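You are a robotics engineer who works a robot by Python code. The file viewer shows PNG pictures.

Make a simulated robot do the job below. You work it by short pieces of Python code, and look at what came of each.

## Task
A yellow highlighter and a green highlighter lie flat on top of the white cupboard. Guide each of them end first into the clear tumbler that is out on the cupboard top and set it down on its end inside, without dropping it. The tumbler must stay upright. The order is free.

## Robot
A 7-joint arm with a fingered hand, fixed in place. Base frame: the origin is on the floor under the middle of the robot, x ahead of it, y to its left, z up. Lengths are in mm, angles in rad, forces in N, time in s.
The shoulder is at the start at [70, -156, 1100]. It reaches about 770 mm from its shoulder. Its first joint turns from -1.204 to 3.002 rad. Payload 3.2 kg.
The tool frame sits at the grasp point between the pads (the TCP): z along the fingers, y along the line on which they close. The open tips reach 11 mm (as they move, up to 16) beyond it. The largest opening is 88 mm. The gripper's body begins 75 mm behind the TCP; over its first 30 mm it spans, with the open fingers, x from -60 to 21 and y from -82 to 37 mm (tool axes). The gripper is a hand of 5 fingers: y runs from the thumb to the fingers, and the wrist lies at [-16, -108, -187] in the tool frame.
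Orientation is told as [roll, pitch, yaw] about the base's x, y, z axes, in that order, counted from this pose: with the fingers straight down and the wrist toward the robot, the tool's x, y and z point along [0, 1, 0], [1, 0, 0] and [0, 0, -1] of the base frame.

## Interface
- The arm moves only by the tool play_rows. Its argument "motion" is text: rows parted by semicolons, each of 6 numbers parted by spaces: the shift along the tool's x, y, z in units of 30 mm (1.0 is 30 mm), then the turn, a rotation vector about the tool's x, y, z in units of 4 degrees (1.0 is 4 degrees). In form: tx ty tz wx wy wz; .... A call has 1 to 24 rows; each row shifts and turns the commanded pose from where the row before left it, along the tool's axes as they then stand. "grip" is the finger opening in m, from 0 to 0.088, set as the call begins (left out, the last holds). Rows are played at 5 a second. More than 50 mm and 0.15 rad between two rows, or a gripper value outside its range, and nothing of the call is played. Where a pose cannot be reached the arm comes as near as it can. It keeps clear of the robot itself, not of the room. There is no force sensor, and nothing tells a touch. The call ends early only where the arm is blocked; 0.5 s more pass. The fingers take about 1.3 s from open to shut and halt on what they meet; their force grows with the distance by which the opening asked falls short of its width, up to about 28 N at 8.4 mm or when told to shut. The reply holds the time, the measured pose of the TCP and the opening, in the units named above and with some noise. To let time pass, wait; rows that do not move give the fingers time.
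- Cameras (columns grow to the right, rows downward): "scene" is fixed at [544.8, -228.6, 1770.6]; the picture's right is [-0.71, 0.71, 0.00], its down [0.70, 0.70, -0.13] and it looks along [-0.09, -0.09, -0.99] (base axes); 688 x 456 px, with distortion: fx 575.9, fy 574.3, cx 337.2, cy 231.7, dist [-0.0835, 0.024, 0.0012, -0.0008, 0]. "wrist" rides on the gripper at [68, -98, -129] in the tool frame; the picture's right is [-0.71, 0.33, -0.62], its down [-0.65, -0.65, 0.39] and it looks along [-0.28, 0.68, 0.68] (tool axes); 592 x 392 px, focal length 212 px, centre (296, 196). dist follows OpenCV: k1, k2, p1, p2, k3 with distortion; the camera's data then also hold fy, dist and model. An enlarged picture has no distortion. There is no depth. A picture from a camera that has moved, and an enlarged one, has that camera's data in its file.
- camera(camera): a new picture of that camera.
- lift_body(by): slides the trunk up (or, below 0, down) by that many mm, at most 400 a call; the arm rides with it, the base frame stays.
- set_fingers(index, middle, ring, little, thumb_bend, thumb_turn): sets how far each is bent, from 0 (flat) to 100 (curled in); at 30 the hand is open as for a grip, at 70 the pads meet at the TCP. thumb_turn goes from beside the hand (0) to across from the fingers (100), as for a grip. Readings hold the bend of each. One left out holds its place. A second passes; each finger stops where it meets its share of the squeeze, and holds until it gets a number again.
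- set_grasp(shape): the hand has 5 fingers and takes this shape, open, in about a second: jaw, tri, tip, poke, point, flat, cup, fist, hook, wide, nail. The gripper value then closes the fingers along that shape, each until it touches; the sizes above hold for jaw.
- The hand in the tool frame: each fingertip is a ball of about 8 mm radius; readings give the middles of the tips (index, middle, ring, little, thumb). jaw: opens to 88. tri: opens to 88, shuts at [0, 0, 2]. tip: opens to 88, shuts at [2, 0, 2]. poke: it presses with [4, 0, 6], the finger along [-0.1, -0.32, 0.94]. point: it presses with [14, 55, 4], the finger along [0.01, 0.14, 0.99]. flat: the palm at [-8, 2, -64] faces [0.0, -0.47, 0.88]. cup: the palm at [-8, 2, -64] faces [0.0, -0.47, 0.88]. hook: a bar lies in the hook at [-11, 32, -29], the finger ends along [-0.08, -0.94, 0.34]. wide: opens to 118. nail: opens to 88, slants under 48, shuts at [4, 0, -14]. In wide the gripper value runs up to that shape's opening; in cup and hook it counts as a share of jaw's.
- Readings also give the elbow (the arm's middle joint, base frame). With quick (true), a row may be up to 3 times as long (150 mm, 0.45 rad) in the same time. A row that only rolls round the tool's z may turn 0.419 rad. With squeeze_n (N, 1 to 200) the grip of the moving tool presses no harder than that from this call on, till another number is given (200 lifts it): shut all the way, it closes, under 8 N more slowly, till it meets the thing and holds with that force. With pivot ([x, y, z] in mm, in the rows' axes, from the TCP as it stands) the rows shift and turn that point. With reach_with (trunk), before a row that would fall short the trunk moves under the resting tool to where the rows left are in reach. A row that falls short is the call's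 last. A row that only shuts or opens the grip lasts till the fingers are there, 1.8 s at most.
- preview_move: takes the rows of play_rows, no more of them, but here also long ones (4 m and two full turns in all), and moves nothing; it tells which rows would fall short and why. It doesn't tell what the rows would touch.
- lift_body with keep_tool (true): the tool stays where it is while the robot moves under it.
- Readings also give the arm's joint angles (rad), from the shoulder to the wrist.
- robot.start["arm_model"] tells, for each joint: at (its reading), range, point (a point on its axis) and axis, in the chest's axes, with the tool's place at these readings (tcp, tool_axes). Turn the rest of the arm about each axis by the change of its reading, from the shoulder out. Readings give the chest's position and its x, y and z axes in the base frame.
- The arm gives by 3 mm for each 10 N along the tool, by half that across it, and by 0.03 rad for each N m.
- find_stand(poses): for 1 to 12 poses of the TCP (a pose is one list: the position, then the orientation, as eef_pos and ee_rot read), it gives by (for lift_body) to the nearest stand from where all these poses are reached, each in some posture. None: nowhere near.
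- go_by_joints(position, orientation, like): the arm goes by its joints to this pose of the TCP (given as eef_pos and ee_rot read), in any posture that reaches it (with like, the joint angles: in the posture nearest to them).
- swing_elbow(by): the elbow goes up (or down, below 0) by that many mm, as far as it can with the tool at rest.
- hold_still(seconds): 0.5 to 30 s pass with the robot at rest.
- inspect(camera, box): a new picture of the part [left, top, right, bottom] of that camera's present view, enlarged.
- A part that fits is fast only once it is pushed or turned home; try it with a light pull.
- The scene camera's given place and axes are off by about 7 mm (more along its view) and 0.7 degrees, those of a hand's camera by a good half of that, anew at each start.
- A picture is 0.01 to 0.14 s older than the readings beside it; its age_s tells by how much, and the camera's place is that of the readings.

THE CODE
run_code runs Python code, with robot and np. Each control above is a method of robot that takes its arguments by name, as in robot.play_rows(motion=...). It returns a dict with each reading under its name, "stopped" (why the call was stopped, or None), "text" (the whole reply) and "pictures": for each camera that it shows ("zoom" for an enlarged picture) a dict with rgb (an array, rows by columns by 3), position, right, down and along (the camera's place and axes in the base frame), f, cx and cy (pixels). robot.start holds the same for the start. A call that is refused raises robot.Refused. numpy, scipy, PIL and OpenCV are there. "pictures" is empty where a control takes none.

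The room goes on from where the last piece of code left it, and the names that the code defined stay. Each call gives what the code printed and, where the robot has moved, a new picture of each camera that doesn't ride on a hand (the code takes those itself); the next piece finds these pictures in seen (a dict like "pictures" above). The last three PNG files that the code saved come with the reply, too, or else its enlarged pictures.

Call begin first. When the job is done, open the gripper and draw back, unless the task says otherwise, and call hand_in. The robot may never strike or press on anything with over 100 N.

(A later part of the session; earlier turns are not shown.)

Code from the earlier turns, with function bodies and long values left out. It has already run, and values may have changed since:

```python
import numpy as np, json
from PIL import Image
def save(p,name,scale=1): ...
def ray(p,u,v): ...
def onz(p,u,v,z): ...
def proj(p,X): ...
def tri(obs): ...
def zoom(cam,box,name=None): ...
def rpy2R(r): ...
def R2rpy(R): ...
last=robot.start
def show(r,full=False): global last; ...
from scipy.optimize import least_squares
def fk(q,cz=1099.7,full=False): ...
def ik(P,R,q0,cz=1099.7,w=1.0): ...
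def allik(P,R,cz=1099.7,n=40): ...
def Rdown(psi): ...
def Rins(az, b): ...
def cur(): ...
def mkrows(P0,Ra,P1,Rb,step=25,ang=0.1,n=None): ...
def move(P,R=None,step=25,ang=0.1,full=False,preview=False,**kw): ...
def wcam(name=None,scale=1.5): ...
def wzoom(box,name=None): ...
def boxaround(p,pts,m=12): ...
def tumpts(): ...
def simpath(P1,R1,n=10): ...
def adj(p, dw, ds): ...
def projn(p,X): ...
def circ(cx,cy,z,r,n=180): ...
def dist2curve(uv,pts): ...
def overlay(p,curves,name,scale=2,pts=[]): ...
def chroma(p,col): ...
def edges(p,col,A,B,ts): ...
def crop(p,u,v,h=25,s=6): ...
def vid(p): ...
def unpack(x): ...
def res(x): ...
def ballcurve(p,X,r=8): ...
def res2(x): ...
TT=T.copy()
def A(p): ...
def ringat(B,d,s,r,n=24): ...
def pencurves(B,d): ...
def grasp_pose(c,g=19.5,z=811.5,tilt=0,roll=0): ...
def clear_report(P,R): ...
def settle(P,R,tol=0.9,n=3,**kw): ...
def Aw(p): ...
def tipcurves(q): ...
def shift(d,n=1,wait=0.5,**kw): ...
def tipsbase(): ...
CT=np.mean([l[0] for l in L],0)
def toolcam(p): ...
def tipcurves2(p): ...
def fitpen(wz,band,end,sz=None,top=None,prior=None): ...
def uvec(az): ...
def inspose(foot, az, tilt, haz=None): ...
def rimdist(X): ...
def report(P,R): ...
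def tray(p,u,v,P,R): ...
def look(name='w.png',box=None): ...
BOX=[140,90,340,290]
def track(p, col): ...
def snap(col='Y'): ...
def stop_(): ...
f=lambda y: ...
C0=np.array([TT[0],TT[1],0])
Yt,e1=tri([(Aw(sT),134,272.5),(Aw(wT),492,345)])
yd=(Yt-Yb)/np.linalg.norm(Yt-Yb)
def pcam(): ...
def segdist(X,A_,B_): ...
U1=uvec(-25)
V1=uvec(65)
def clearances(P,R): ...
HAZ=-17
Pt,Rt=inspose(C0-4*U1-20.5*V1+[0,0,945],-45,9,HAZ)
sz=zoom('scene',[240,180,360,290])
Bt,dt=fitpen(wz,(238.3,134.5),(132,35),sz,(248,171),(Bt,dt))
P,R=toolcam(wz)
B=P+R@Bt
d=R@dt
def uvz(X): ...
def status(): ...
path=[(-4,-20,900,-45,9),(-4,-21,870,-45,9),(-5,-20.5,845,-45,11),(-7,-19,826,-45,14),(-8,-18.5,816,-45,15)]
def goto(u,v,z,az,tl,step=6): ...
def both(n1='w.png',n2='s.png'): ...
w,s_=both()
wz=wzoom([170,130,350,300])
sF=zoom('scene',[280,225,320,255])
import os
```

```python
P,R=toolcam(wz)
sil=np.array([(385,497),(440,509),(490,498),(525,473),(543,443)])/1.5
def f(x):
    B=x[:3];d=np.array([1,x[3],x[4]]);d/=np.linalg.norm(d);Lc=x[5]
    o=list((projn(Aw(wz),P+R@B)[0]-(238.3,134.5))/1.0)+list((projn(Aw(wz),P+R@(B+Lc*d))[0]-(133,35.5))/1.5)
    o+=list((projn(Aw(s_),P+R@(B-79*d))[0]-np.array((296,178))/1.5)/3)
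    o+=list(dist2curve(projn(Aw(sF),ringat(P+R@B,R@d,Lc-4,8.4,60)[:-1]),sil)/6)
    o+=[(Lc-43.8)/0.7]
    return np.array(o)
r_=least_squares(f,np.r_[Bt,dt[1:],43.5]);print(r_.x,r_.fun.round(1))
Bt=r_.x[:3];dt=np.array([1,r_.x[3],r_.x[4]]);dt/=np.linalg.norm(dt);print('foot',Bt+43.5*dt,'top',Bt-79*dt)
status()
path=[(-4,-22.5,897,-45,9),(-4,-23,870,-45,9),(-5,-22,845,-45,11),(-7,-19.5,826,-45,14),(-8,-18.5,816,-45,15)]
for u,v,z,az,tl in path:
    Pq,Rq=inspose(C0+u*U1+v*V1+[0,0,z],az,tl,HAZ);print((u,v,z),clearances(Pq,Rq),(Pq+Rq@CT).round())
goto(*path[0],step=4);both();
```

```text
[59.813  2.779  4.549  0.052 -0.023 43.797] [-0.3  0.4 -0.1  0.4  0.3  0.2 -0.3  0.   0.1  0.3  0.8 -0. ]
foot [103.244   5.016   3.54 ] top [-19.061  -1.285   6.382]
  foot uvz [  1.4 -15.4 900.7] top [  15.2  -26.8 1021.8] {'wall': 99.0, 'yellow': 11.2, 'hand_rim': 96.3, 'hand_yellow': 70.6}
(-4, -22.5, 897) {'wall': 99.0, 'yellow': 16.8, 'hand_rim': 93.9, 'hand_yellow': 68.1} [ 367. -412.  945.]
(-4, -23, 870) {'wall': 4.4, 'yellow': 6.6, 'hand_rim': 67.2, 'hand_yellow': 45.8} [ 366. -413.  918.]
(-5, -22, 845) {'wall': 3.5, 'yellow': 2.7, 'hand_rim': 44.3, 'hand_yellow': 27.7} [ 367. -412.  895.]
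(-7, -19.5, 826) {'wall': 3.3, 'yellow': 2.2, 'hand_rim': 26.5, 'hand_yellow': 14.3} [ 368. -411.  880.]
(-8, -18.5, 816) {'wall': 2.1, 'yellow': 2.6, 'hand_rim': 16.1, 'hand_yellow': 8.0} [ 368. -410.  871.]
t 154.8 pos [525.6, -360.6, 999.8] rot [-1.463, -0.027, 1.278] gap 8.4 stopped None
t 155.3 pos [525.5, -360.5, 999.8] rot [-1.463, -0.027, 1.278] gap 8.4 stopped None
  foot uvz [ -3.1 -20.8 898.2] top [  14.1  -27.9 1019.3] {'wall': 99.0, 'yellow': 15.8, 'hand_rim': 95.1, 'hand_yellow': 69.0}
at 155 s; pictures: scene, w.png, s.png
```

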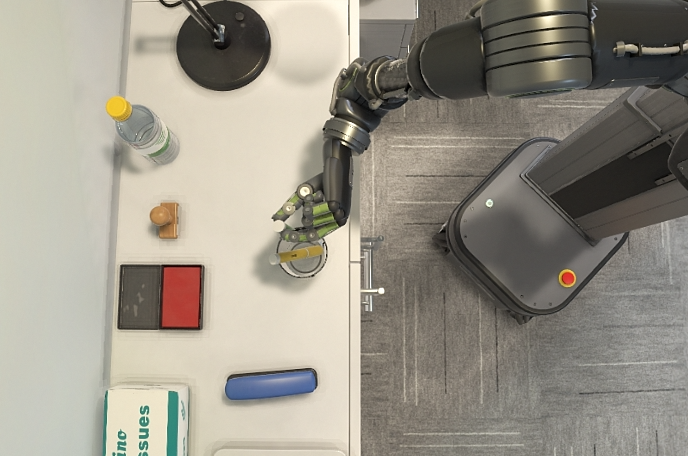

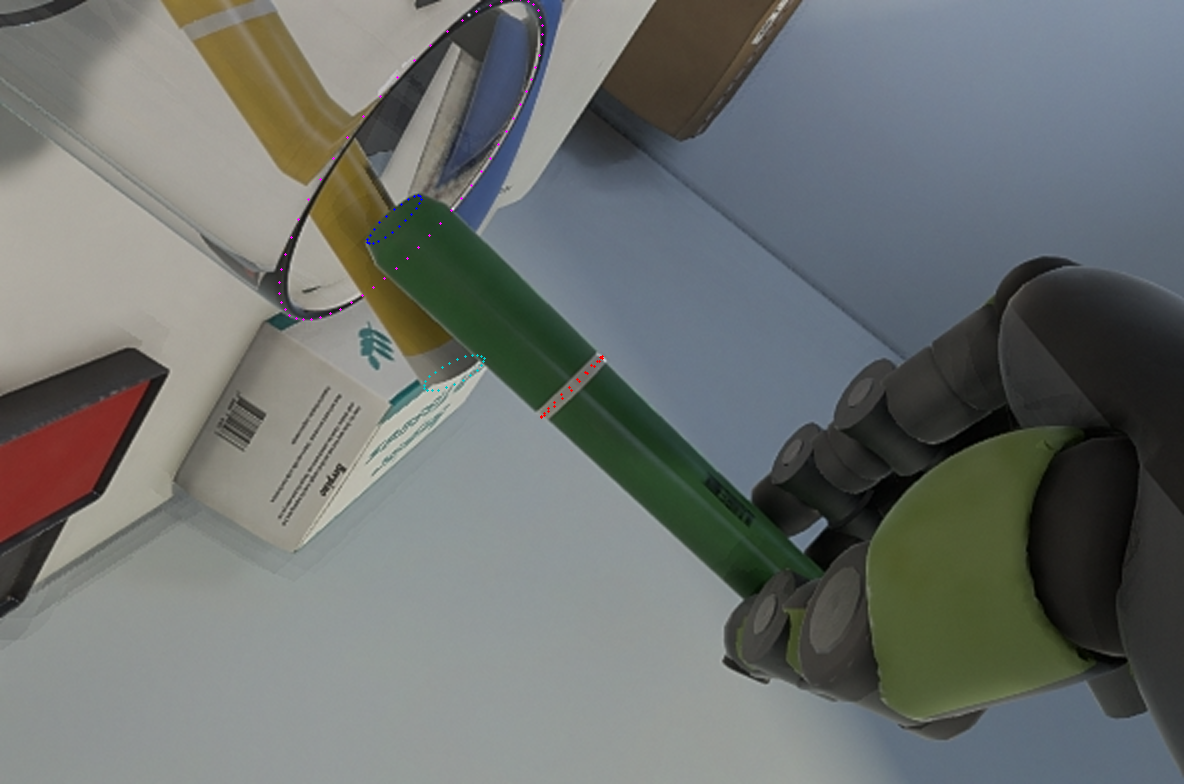

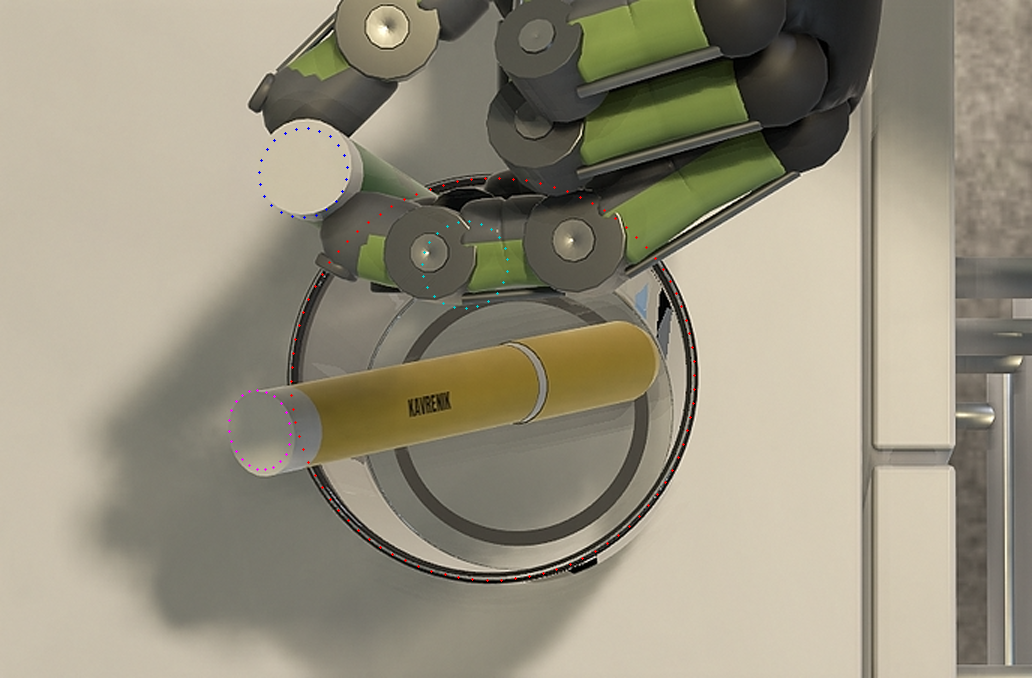

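```python
goto(-4,-22.5,872,-45,9,step=5)
goto(-5,-21.5,846,-45,11,step=4);both();
```

```text
t 157.0 pos [525.6, -360.6, 972.6] rot [-1.45, -0.022, 1.272] gap 8.5 stopped None
t 157.5 pos [525.5, -360.8, 972.5] rot [-1.45, -0.022, 1.272] gap 8.5 stopped None
  foot uvz [ -3.7 -24.3 871.3] top [ 14.8 -31.  992.2] {'wall': 3.3, 'yellow': 7.9, 'hand_rim': 68.8, 'hand_yellow': 46.4}
t 159.4 pos [526.2, -359.8, 947.7] rot [-1.426, -0.036, 1.279] gap 9.0 stopped None
t 159.9 pos [526.1, -360.0, 947.7] rot [-1.426, -0.036, 1.279] gap 9.0 stopped None
  foot uvz [ -5.7 -21.9 845.8] top [ 16.3 -29.3 966.1] {'wall': 3.5, 'yellow': 2.6, 'hand_rim': 44.8, 'hand_yellow': 28.7}
at 160 s; pictures: scene, w.png, s.png
```

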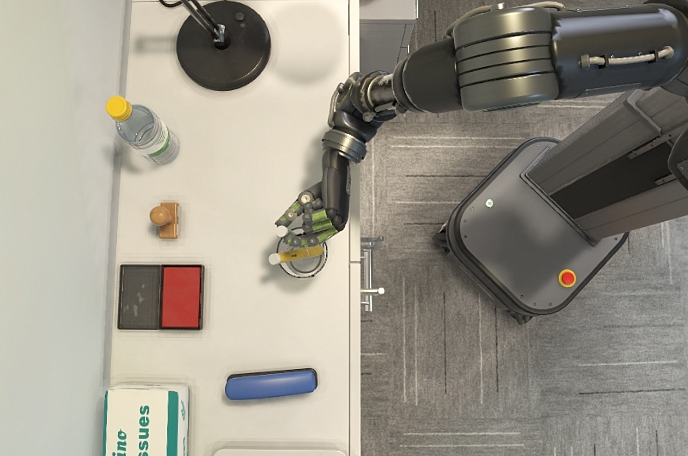

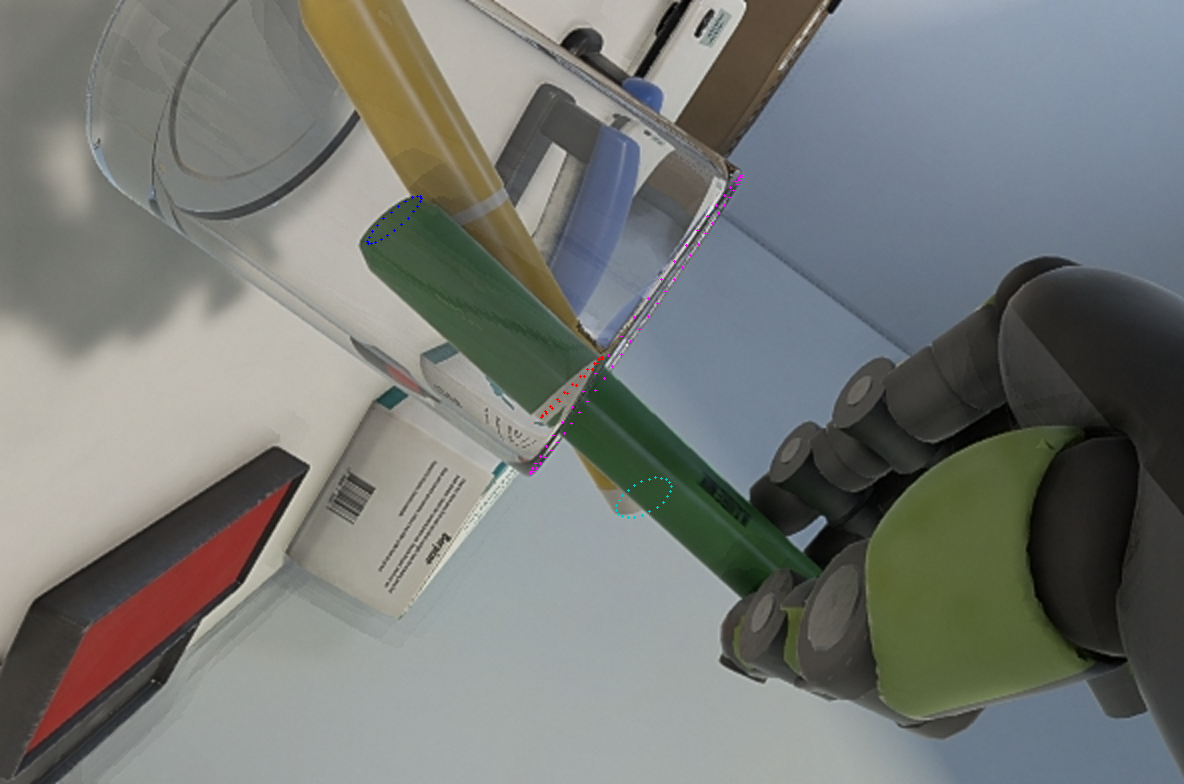

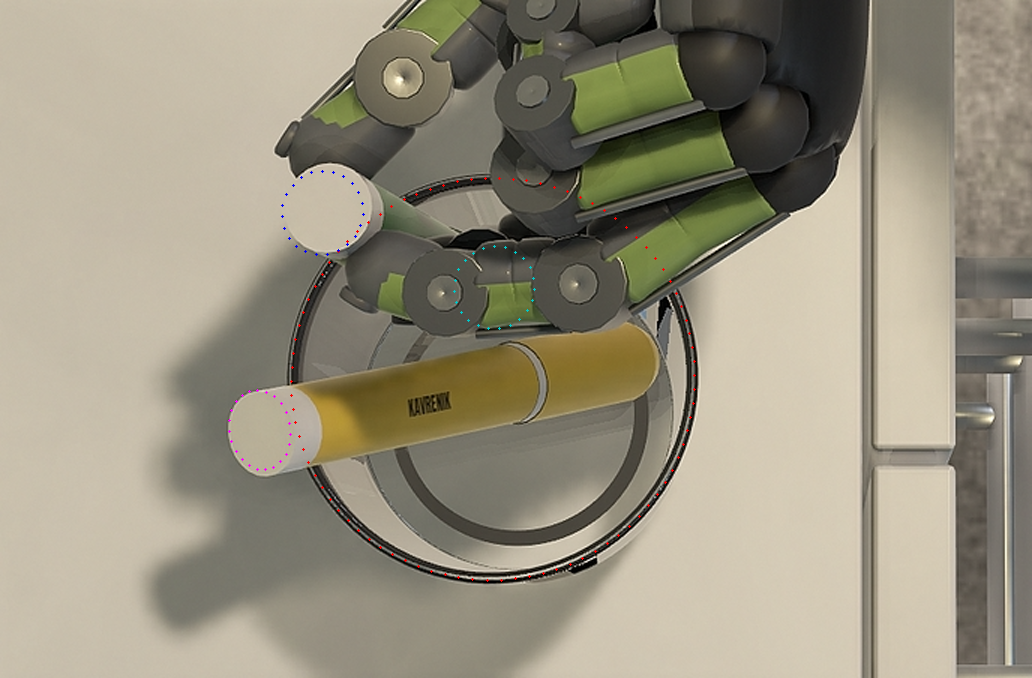

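```python
goto(-7.5,-19,822,-45,15,step=4)
seq=[];ss_=[]
def stop_():
    p=zoom('scene',[262,215,342,275]);ss_.append(p);return p
snap('G');stop_()
for i in range(2):
    shift([0,0,-2],1);snap('G');stop_();status()
Image.fromarray(np.hstack(seq)).save('seq.png')
both();
```

```text
t 161.8 pos [531.8, -361.8, 924.3] rot [-1.359, -0.072, 1.262] gap 9.0 stopped None
t 162.3 pos [531.8, -362.2, 924.2] rot [-1.359, -0.072, 1.262] gap 8.7 stopped None
  foot uvz [ -7.  -18.4 822.7] top [ 23.  -29.3 940.9] {'wall': 3.1, 'yellow': 1.8, 'hand_rim': 22.7, 'hand_yellow': 10.8}
   (array([-7.24, -4.28,  1.02]), array([-14.1, -13.7, 822.7]))
t 162.8 pos [531.5, -363.4, 923.2] rot [-1.359, -0.072, 1.262] gap 8.7 stopped None
t 163.3 pos [531.6, -363.4, 923.4] rot [-1.359, -0.072, 1.262] gap 8.7 stopped None
   (array([-7.31, -4.76,  1.04]), array([-14.9, -12.6, 820.7]))
  foot uvz [ -8.2 -17.7 820.7] top [ 21.9 -28.4 939. ] {'wall': 3.8, 'yellow': 1.1, 'hand_rim': 20.6, 'hand_yellow': 10.3}
t 163.9 pos [531.8, -362.8, 919.5] rot [-1.359, -0.072, 1.262] gap 8.7 stopped None
t 164.4 pos [531.7, -362.9, 919.7] rot [-1.359, -0.072, 1.262] gap 8.7 stopped None
   (array([-6.87, -4.56,  1.1 ]), array([-14.2, -14.2, 817.4]))
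  foot uvz [ -6.9 -18.8 817.4] top [ 23.2 -29.8 935.6] {'wall': 1.6, 'yellow': 3.0, 'hand_rim': 17.5, 'hand_yellow': 7.7}
at 164 s; pictures: scene, seq.png, w.png, s.png
```

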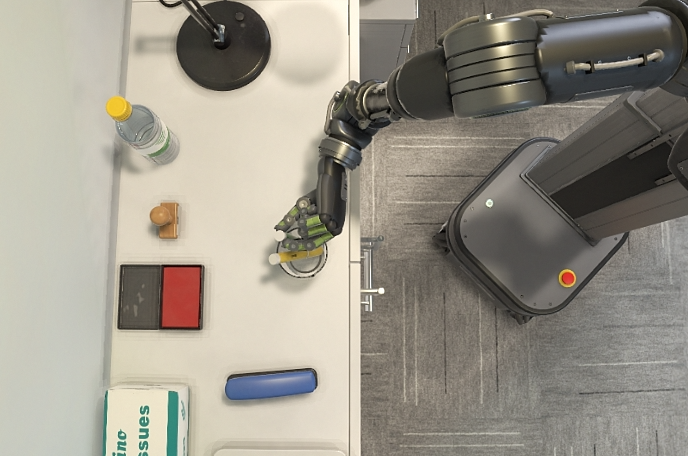

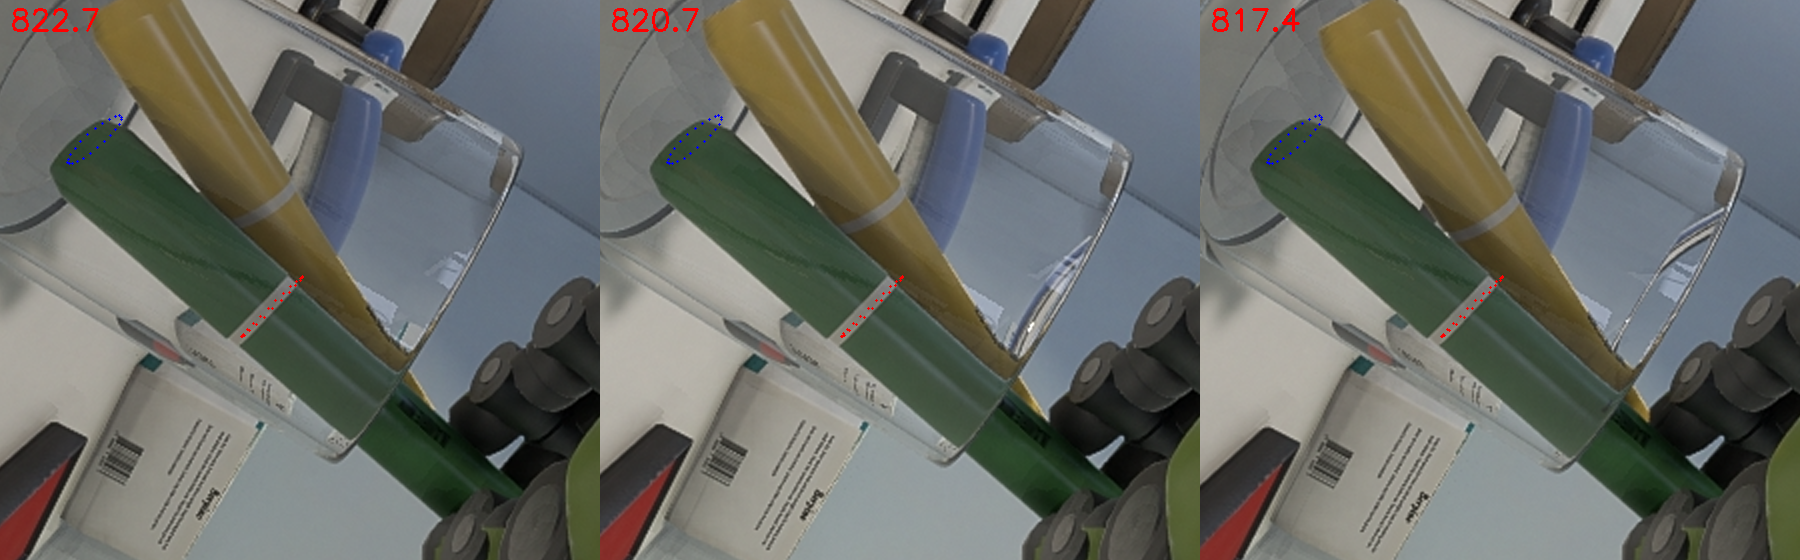

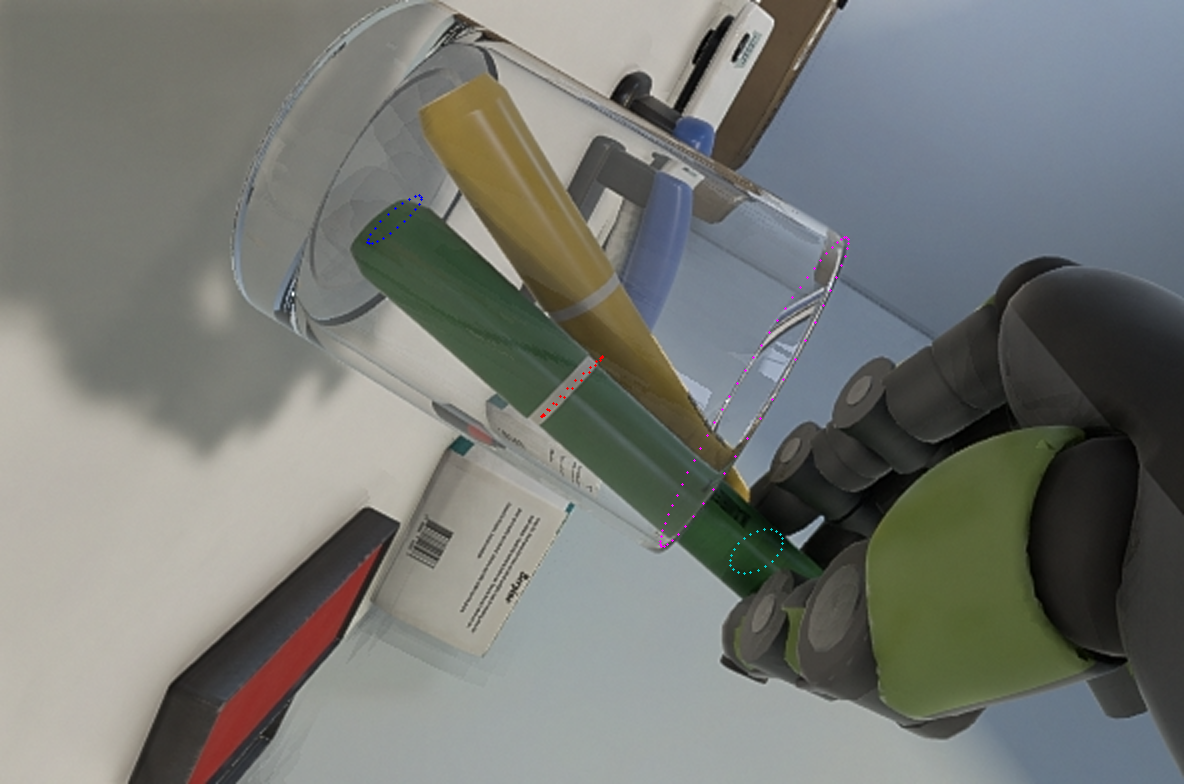

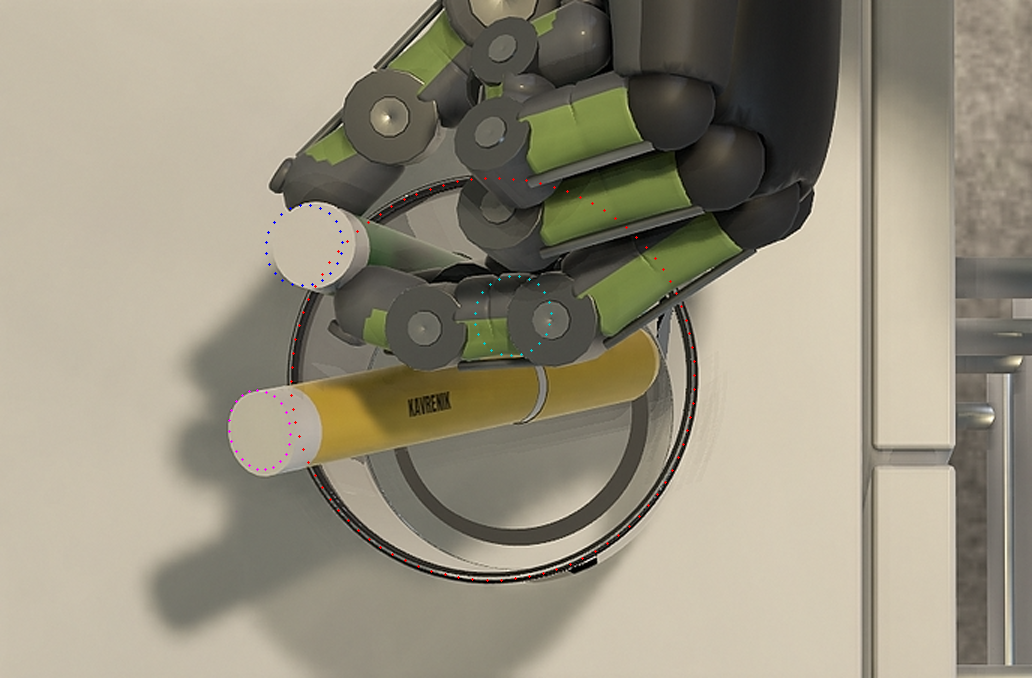

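```python
seq=seq[-1:];base=np.array([-6.87,-4.56,1.1])
for i in range(3):
    shift(0.3*V1+[0,0,-1.5],1);w=snap('G');stop_();status();print(last['fingertips'])
    t=track(w,'G')[0]
    if np.abs(t-base)[:2].max()>2.5 or abs(t[2]-base[2])>1.2: print('deflected');break
while len(seq)%2: seq.append(np.zeros_like(seq[0]))
Image.fromarray(np.vstack([np.hstack(seq[i:i+2]) for i in range(0,len(seq),2)])).save('seq.png')
both();
```

```text
t 164.8 pos [532.5, -362.1, 918.8] rot [-1.361, -0.072, 1.262] gap 8.7 stopped None
t 165.3 pos [532.4, -362.3, 918.7] rot [-1.359, -0.072, 1.262] gap 8.7 stopped None
   (array([-7.57, -5.85,  1.1 ]), array([-14.2, -12.1, 817. ]))
  foot uvz [ -7.7 -16.9 817. ] top [ 22.2 -27.8 935.3] {'wall': 3.5, 'yellow': 1.0, 'hand_rim': 16.8, 'hand_yellow': 7.8}
[[9.9, 11.9, 2.2], [-8.9, 12.6, 2.8], [-27.7, -2.9, -56.4], [-43.2, -5.4, -59.6], [-0.8, -15.3, 2.4]]
t 166.0 pos [533.0, -360.7, 916.4] rot [-1.361, -0.072, 1.262] gap 8.7 stopped None
t 166.5 pos [532.8, -360.8, 916.2] rot [-1.359, -0.072, 1.262] gap 7.4 stopped None
   (array([-3.11, -2.42,  0.76]), array([-14.1, -12.2, 814.6]))
  foot uvz [ -7.6 -17.  814.6] top [ 22.1 -27.9 932.9] {'wall': 2.9, 'yellow': 1.4, 'hand_rim': 14.5, 'hand_yellow': 6.5}
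[[9.7, 12.9, 2.5], [-8.6, 11.9, 4.0], [-27.7, -2.9, -56.4], [-43.2, -5.4, -59.6], [0.0, -14.0, 3.1]]
deflected
at 167 s; pictures: scene, seq.png, w.png, s.png
```

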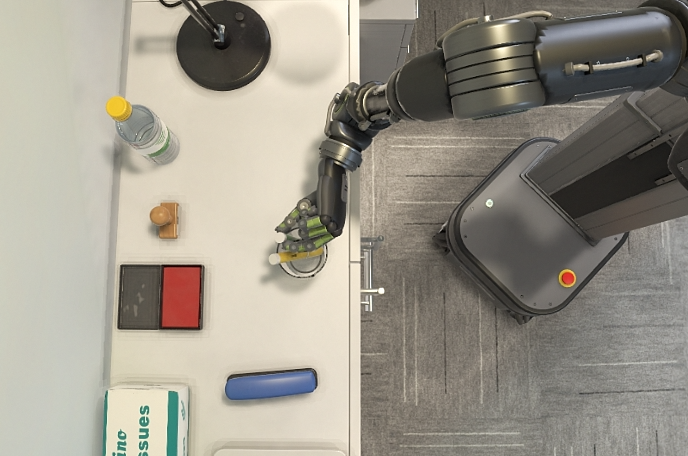

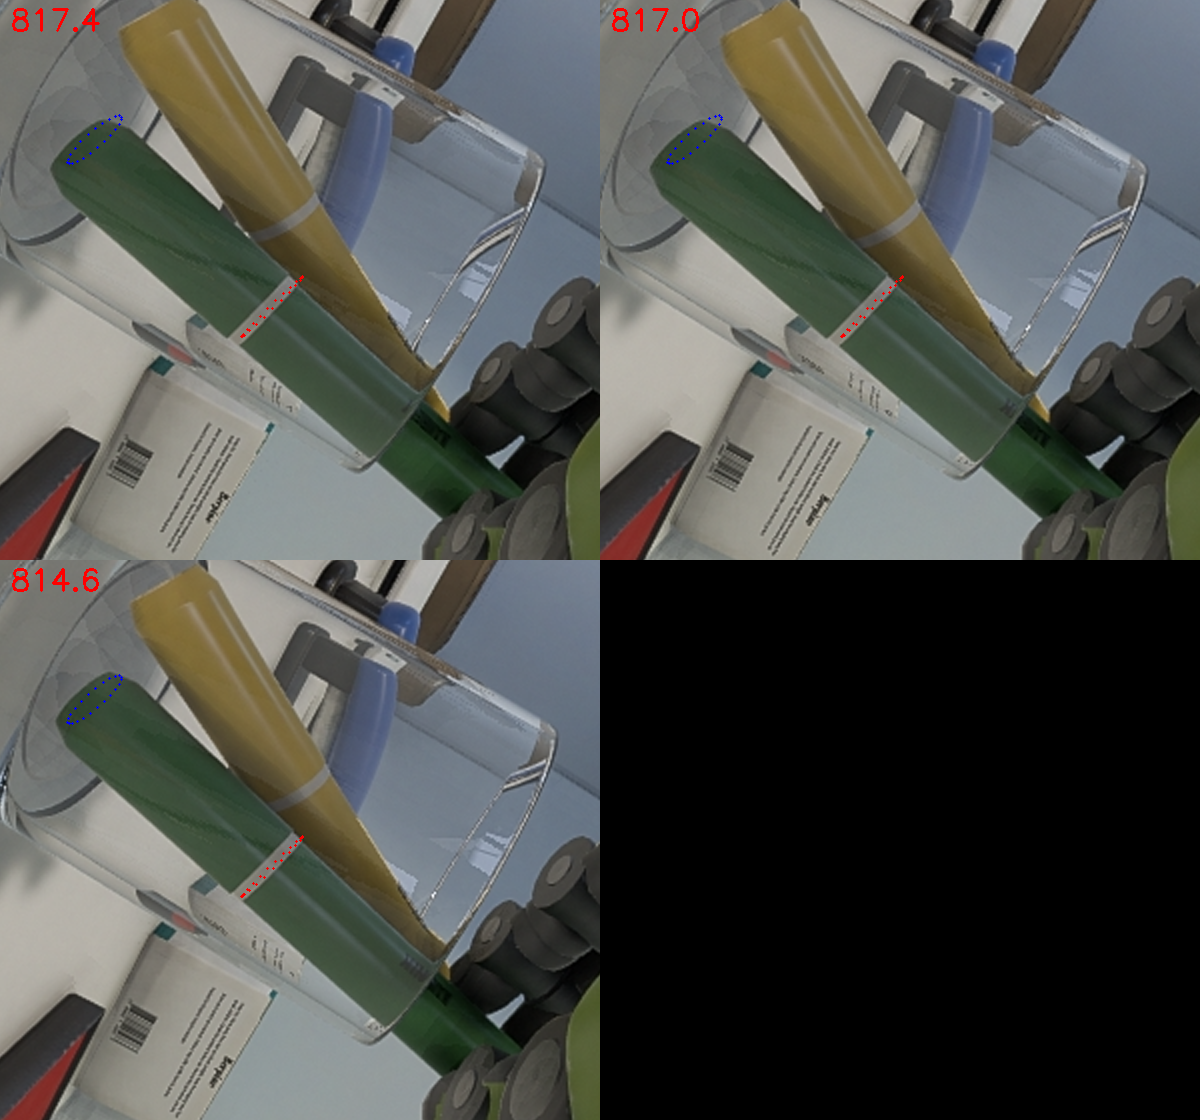

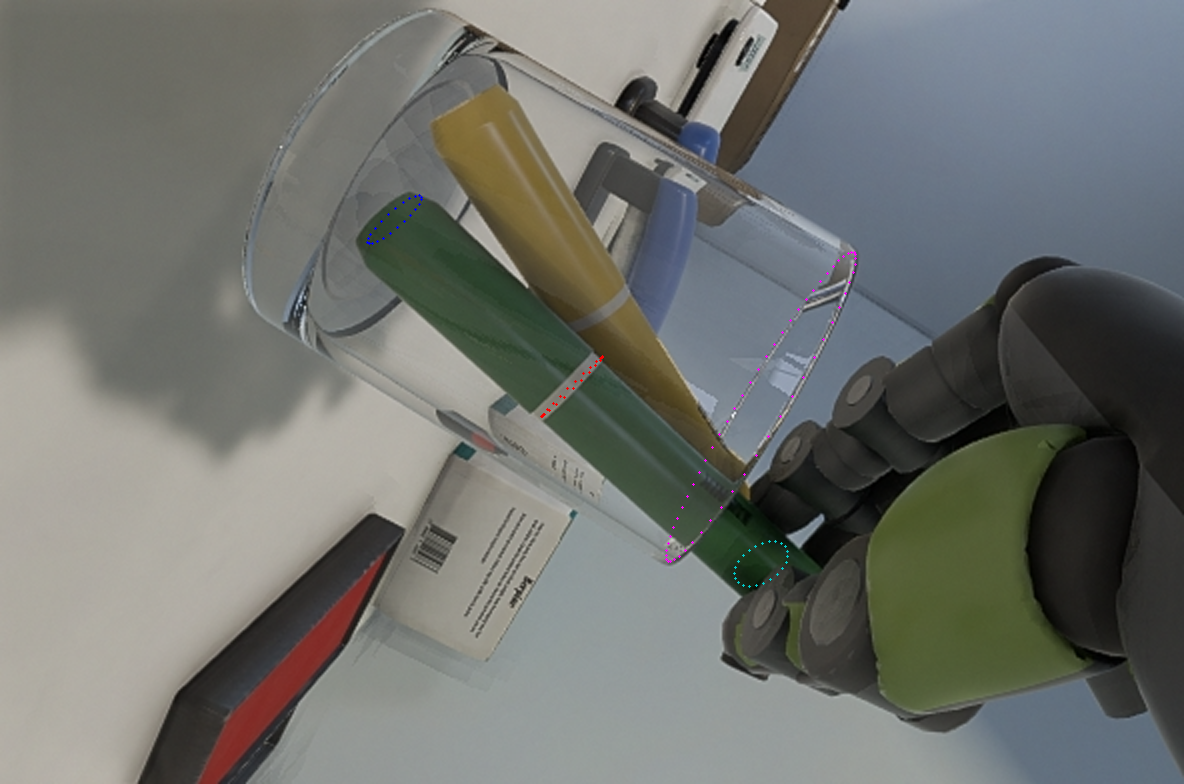

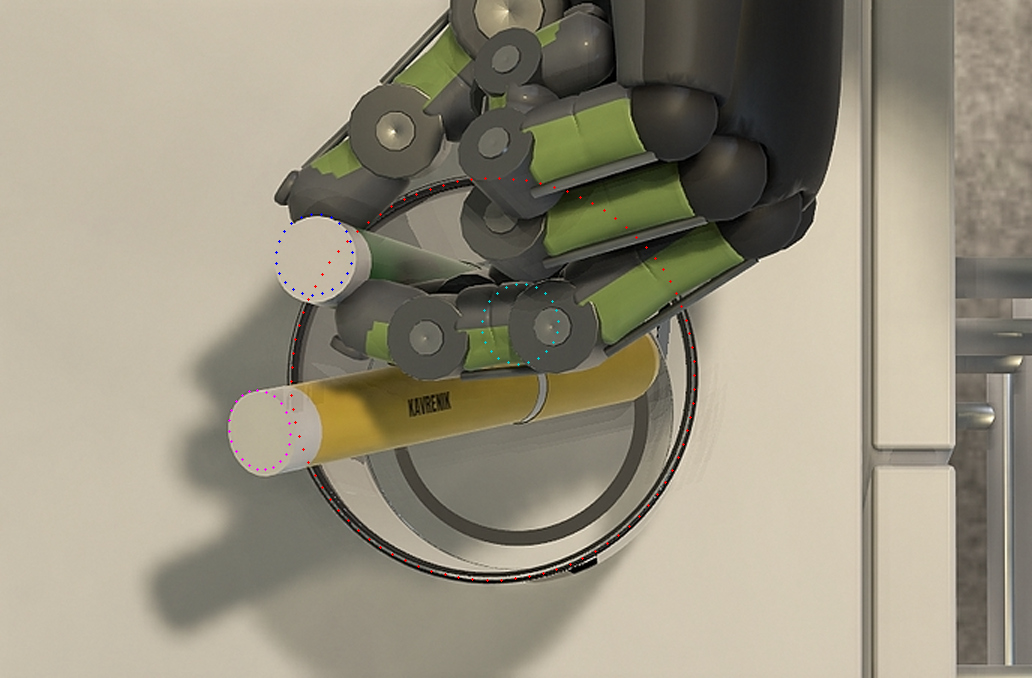

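```python
seq=[];ss_=[]
shift([0,0,-0.7],1);w=snap('G');stop_();status()
t=track(w,'G')[0]
if t[0]>-4.5:
    show(robot.play_rows(motion='0 0 0 0 0 0;0 0 0 0 0 0',grip=0.021),True);show(robot.hold_still(seconds=1.0));snap('G');stop_()
else: print('not released')
Image.fromarray(np.hstack(seq)).save('seq.png')
Image.fromarray(np.hstack([p['rgb'] for p in ss_])).save('ss.png')
```

```text
t 167.1 pos [532.6, -361.1, 915.7] rot [-1.361, -0.072, 1.262] gap 7.4 stopped None
t 167.6 pos [532.4, -361.1, 915.6] rot [-1.361, -0.072, 1.262] gap 7.4 stopped None
   (array([-2.67, -2.08,  0.58]), array([-13.5, -11.8, 813.1]))
  foot uvz [ -7.2 -16.4 813.1] top [ 22.7 -27.4 931.4] {'wall': 3.1, 'yellow': 1.2, 'hand_rim': 12.9, 'hand_yellow': 5.1}
t 169.1 pos [532.4, -361.1, 915.4] rot [-1.359, -0.072, 1.262] gap 20.5 stopped None
 bend [60.0, 61.0, 96.0, 97.0, 61.0, 100.0] 
 tips [[8.2, 19.0, 2.8], [-9.3, 17.6, 3.4], [-28.1, -4.0, -48.0], [-41.8, -7.1, -53.0], [0.0, -20.1, 2.8]] 
 q [1.885, 0.501, -0.44, 1.578, -0.955, 1.511, -1.004] elbow [279.2, -285.2, 1233.7] chest [1.6, -2.3, 1193.3]
t 170.1 pos [532.5, -361.0, 915.5] rot [-1.361, -0.072, 1.262] gap 20.3 stopped None
   (array([-2.16, -1.26, -3.18]), array([-13.5, -11.8, 812.9]))
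at 170 s; pictures: scene, seq.png, ss.png
```

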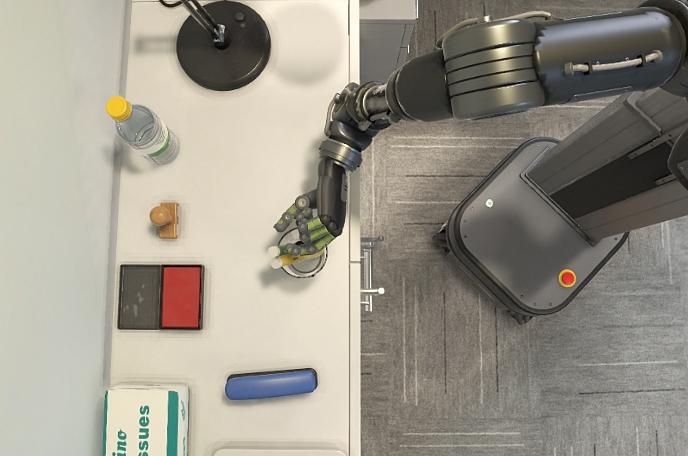

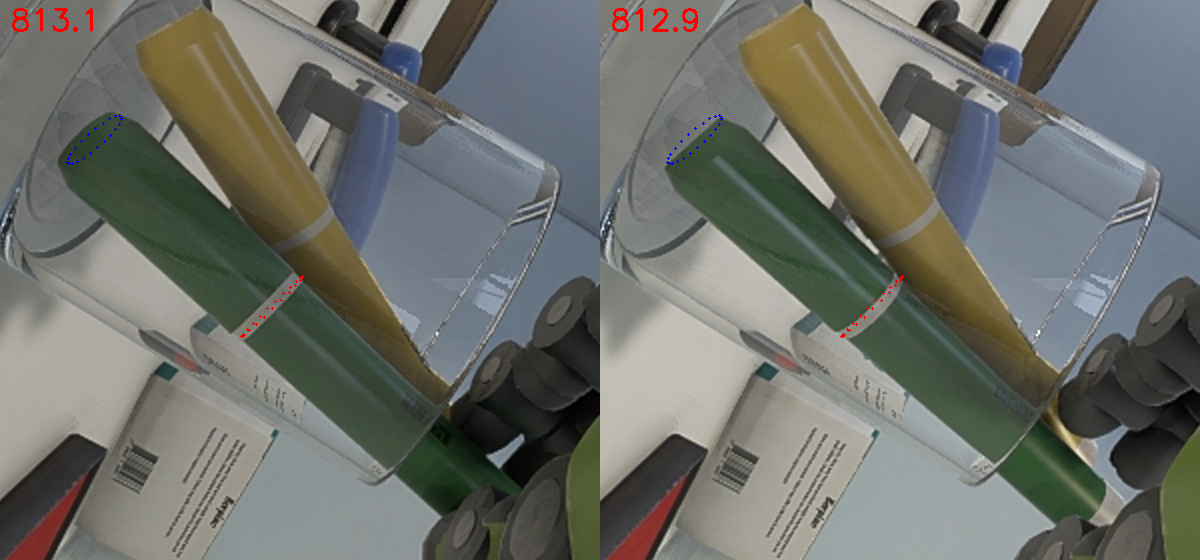

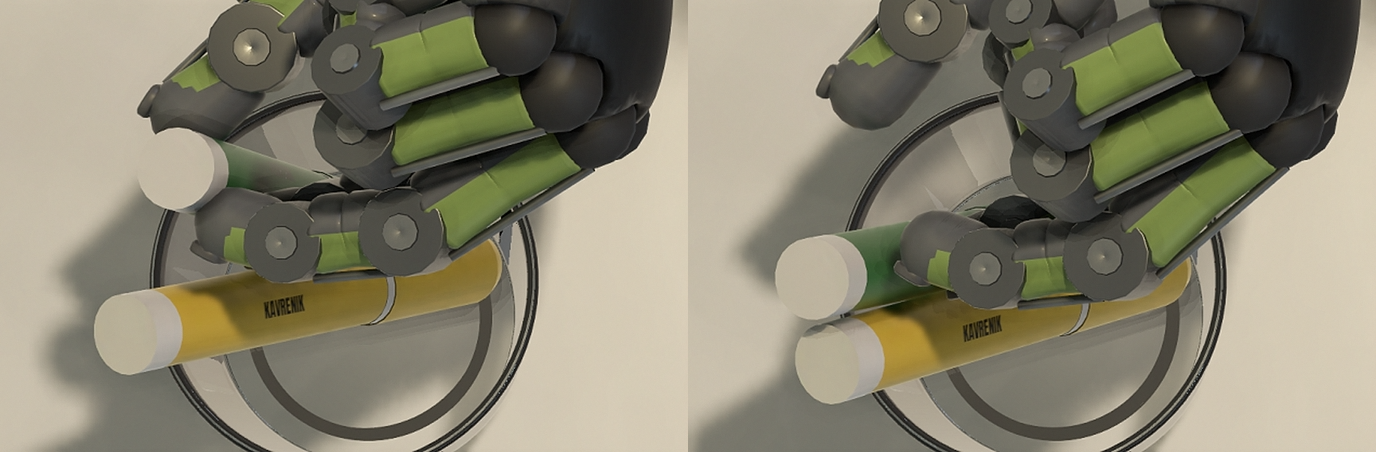

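```python
P,R=cur()
shift(-12*R[:,2]+[0,0,6],3,wait=0)
shift(-18*R[:,2]+[0,0,40],5,wait=0)
P,R=cur()
move([470,-320,985],R,step=12)
show(robot.play_rows(motion='0 0 0 0 0 0',grip=0.088,squeeze_n=200))
move([440,-290,1000],Rins(-35,20),step=12,ang=0.06,full=True)
show(robot.hold_still(seconds=3))
w=wcam();wT=wzoom(boxaround(Aw(w),[np.array(p)+[9,-4,0] for p in tumpts()]+[np.array([575,-355,935.])],14),'w1.png')
sT=zoom('scene',[255,205,375,295]);overlay(Aw(sT),[circ(*TT,n=90)],'s.png',1.5)
a=robot.start['pictures']['scene']['rgb'];b=robot.camera(camera='scene')['pictures']['scene']['rgb']
Image.fromarray(np.hstack([a[:,80:380],b[:,80:380],np.clip(np.abs(a[:,80:380].astype(int)-b[:,80:380])*3,0,255).astype(np.uint8)])).resize((1350,684)).save('cmp.png')
```

```text
t 171.0 pos [519.7, -358.7, 923.7] rot [-1.359, -0.072, 1.262] gap 20.3 stopped None
t 172.5 pos [502.5, -352.4, 967.0] rot [-1.359, -0.07, 1.262] gap 20.3 stopped None
t 174.1 pos [472.2, -321.9, 984.2] rot [-1.361, -0.072, 1.262] gap 20.3 stopped None
  err [ 2.2 -1.9 -0.8] [ 0.07 -0.14 -0.01]
t 175.3 pos [472.1, -322.0, 984.0] rot [-1.361, -0.072, 1.262] gap 86.4 stopped None
t 177.1 pos [438.2, -289.1, 1001.4] rot [-1.221, 0.002, 0.96] gap 86.5 stopped None
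 bend [32.0, 30.0, 95.0, 96.0, 30.0, 98.0] 
 tips [[9.2, 47.9, -0.6], [-9.2, 50.7, 4.4], [-27.9, -4.4, -47.4], [-41.8, -7.1, -53.0], [0.2, -52.6, 3.1]] 
 q [2.519, 0.157, -0.539, 2.485, -0.635, 1.37, -1.171] elbow [229.8, -206.6, 1377.3] chest [0.5, -1.4, 1193.7]
  err [-1.8  0.9  1.4] [-0.07  0.1   0.  ]
t 180.1 pos [438.2, -288.8, 1001.5] rot [-1.221, 0.002, 0.964] gap 86.5 stopped None
at 180 s; pictures: scene, w1.png, s.png, cmp.png
```

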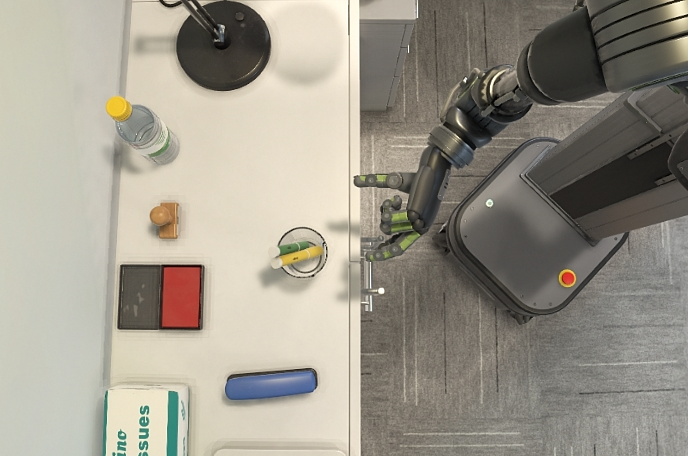

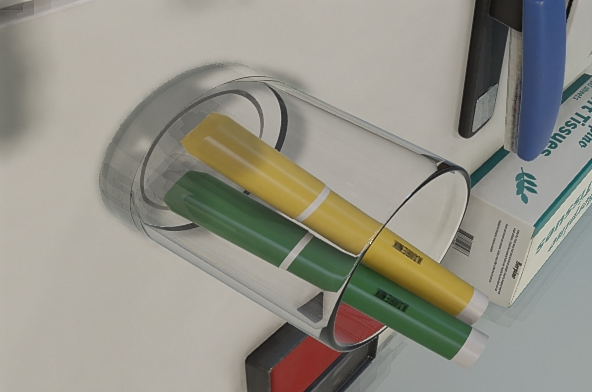

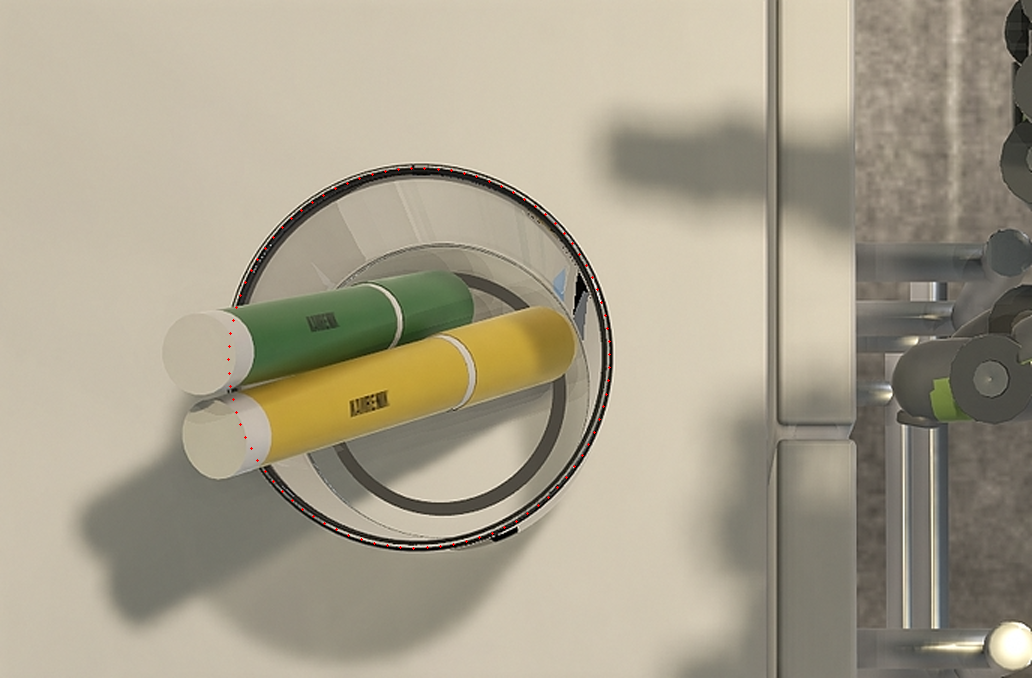

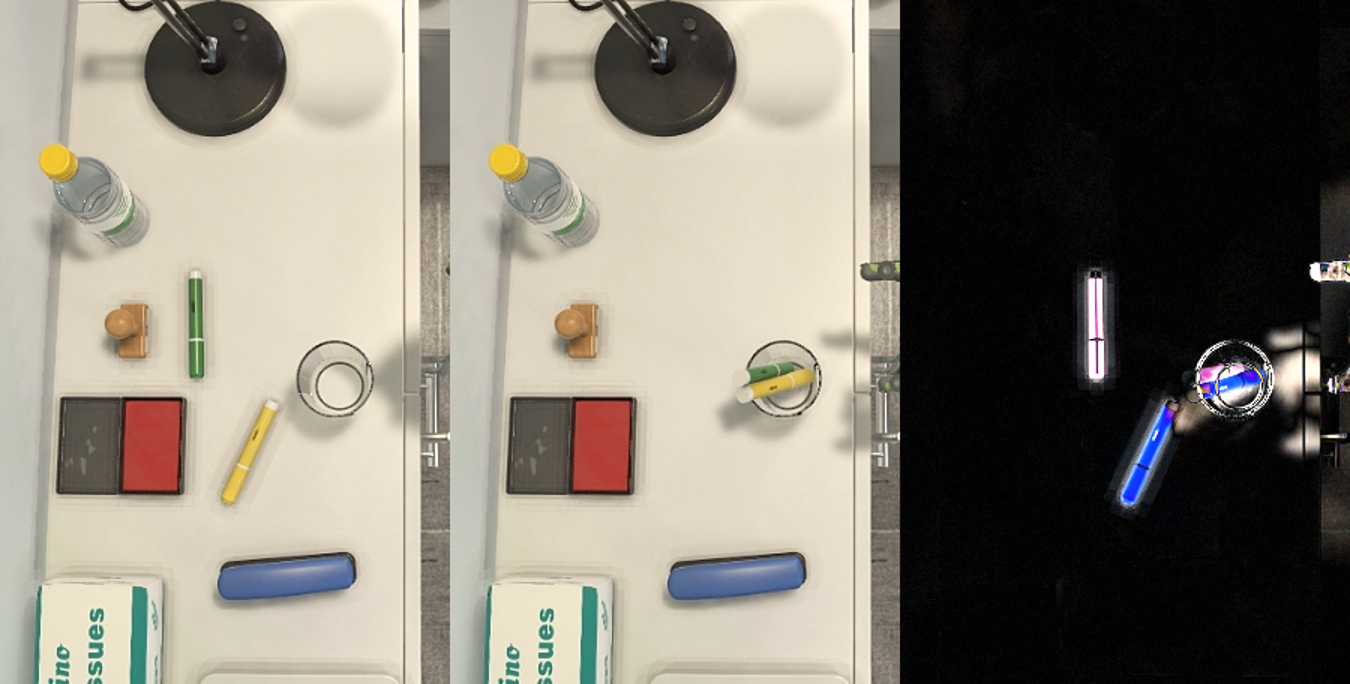

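```python
for nm,ts_,tw,bs,bw in (('green',(204,353),(476.5,352.5),(371,322),(295,251)),('yellow',(219,439),(477,310.5),(447,372),(314,204))):
    Tp,e1=tri([(Aw(sT),ts_[0]/1.5,ts_[1]/1.5),(Aw(wT),*tw)]);Bd,e2=tri([(Aw(sT),bs[0]/1.5,bs[1]/1.5),(Aw(wT),*bw)])
    d=(Tp-Bd)/np.linalg.norm(Tp-Bd);tl=np.arccos(d[2]);Ft=Tp-122.5*d
    print(nm,'top',(Tp-C0).round(1),e1,e2,'tilt',round(np.degrees(tl)),'lowest edge z',round(Ft[2]-8.5*np.sin(tl),1))
show(robot.hold_still(seconds=5))
s2=zoom('scene',[255,205,375,295],'s.png')
print('mean change',np.abs(s2['rgb'].astype(int)-sT['rgb']).mean())
```

```text
green top [ 29.9 -26.8 926.8] [0.8, 0.8] [0.8, 0.8] tilt 22 lowest edge z 810.2
yellow top [ 40.  -13.8 915.9] [0.5, 0.5] [0.6, 0.6] tilt 35 lowest edge z 810.8
t 185.1 pos [438.2, -288.8, 1001.5] rot [-1.221, 0.002, 0.964] gap 86.5 stopped None
mean change 0.8804730911710228
at 185 s; pictures: scene, s.png
```

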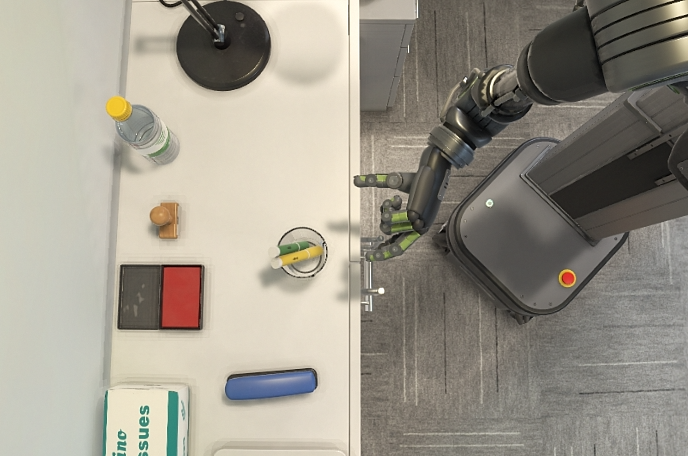

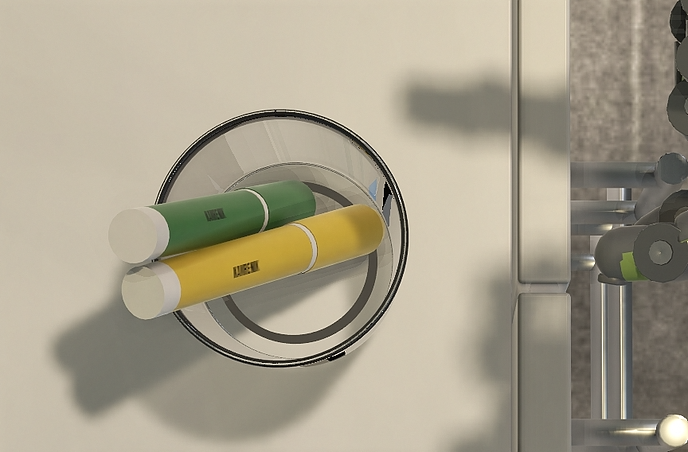

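Request:
hand_in()

```text
Handed in.
```

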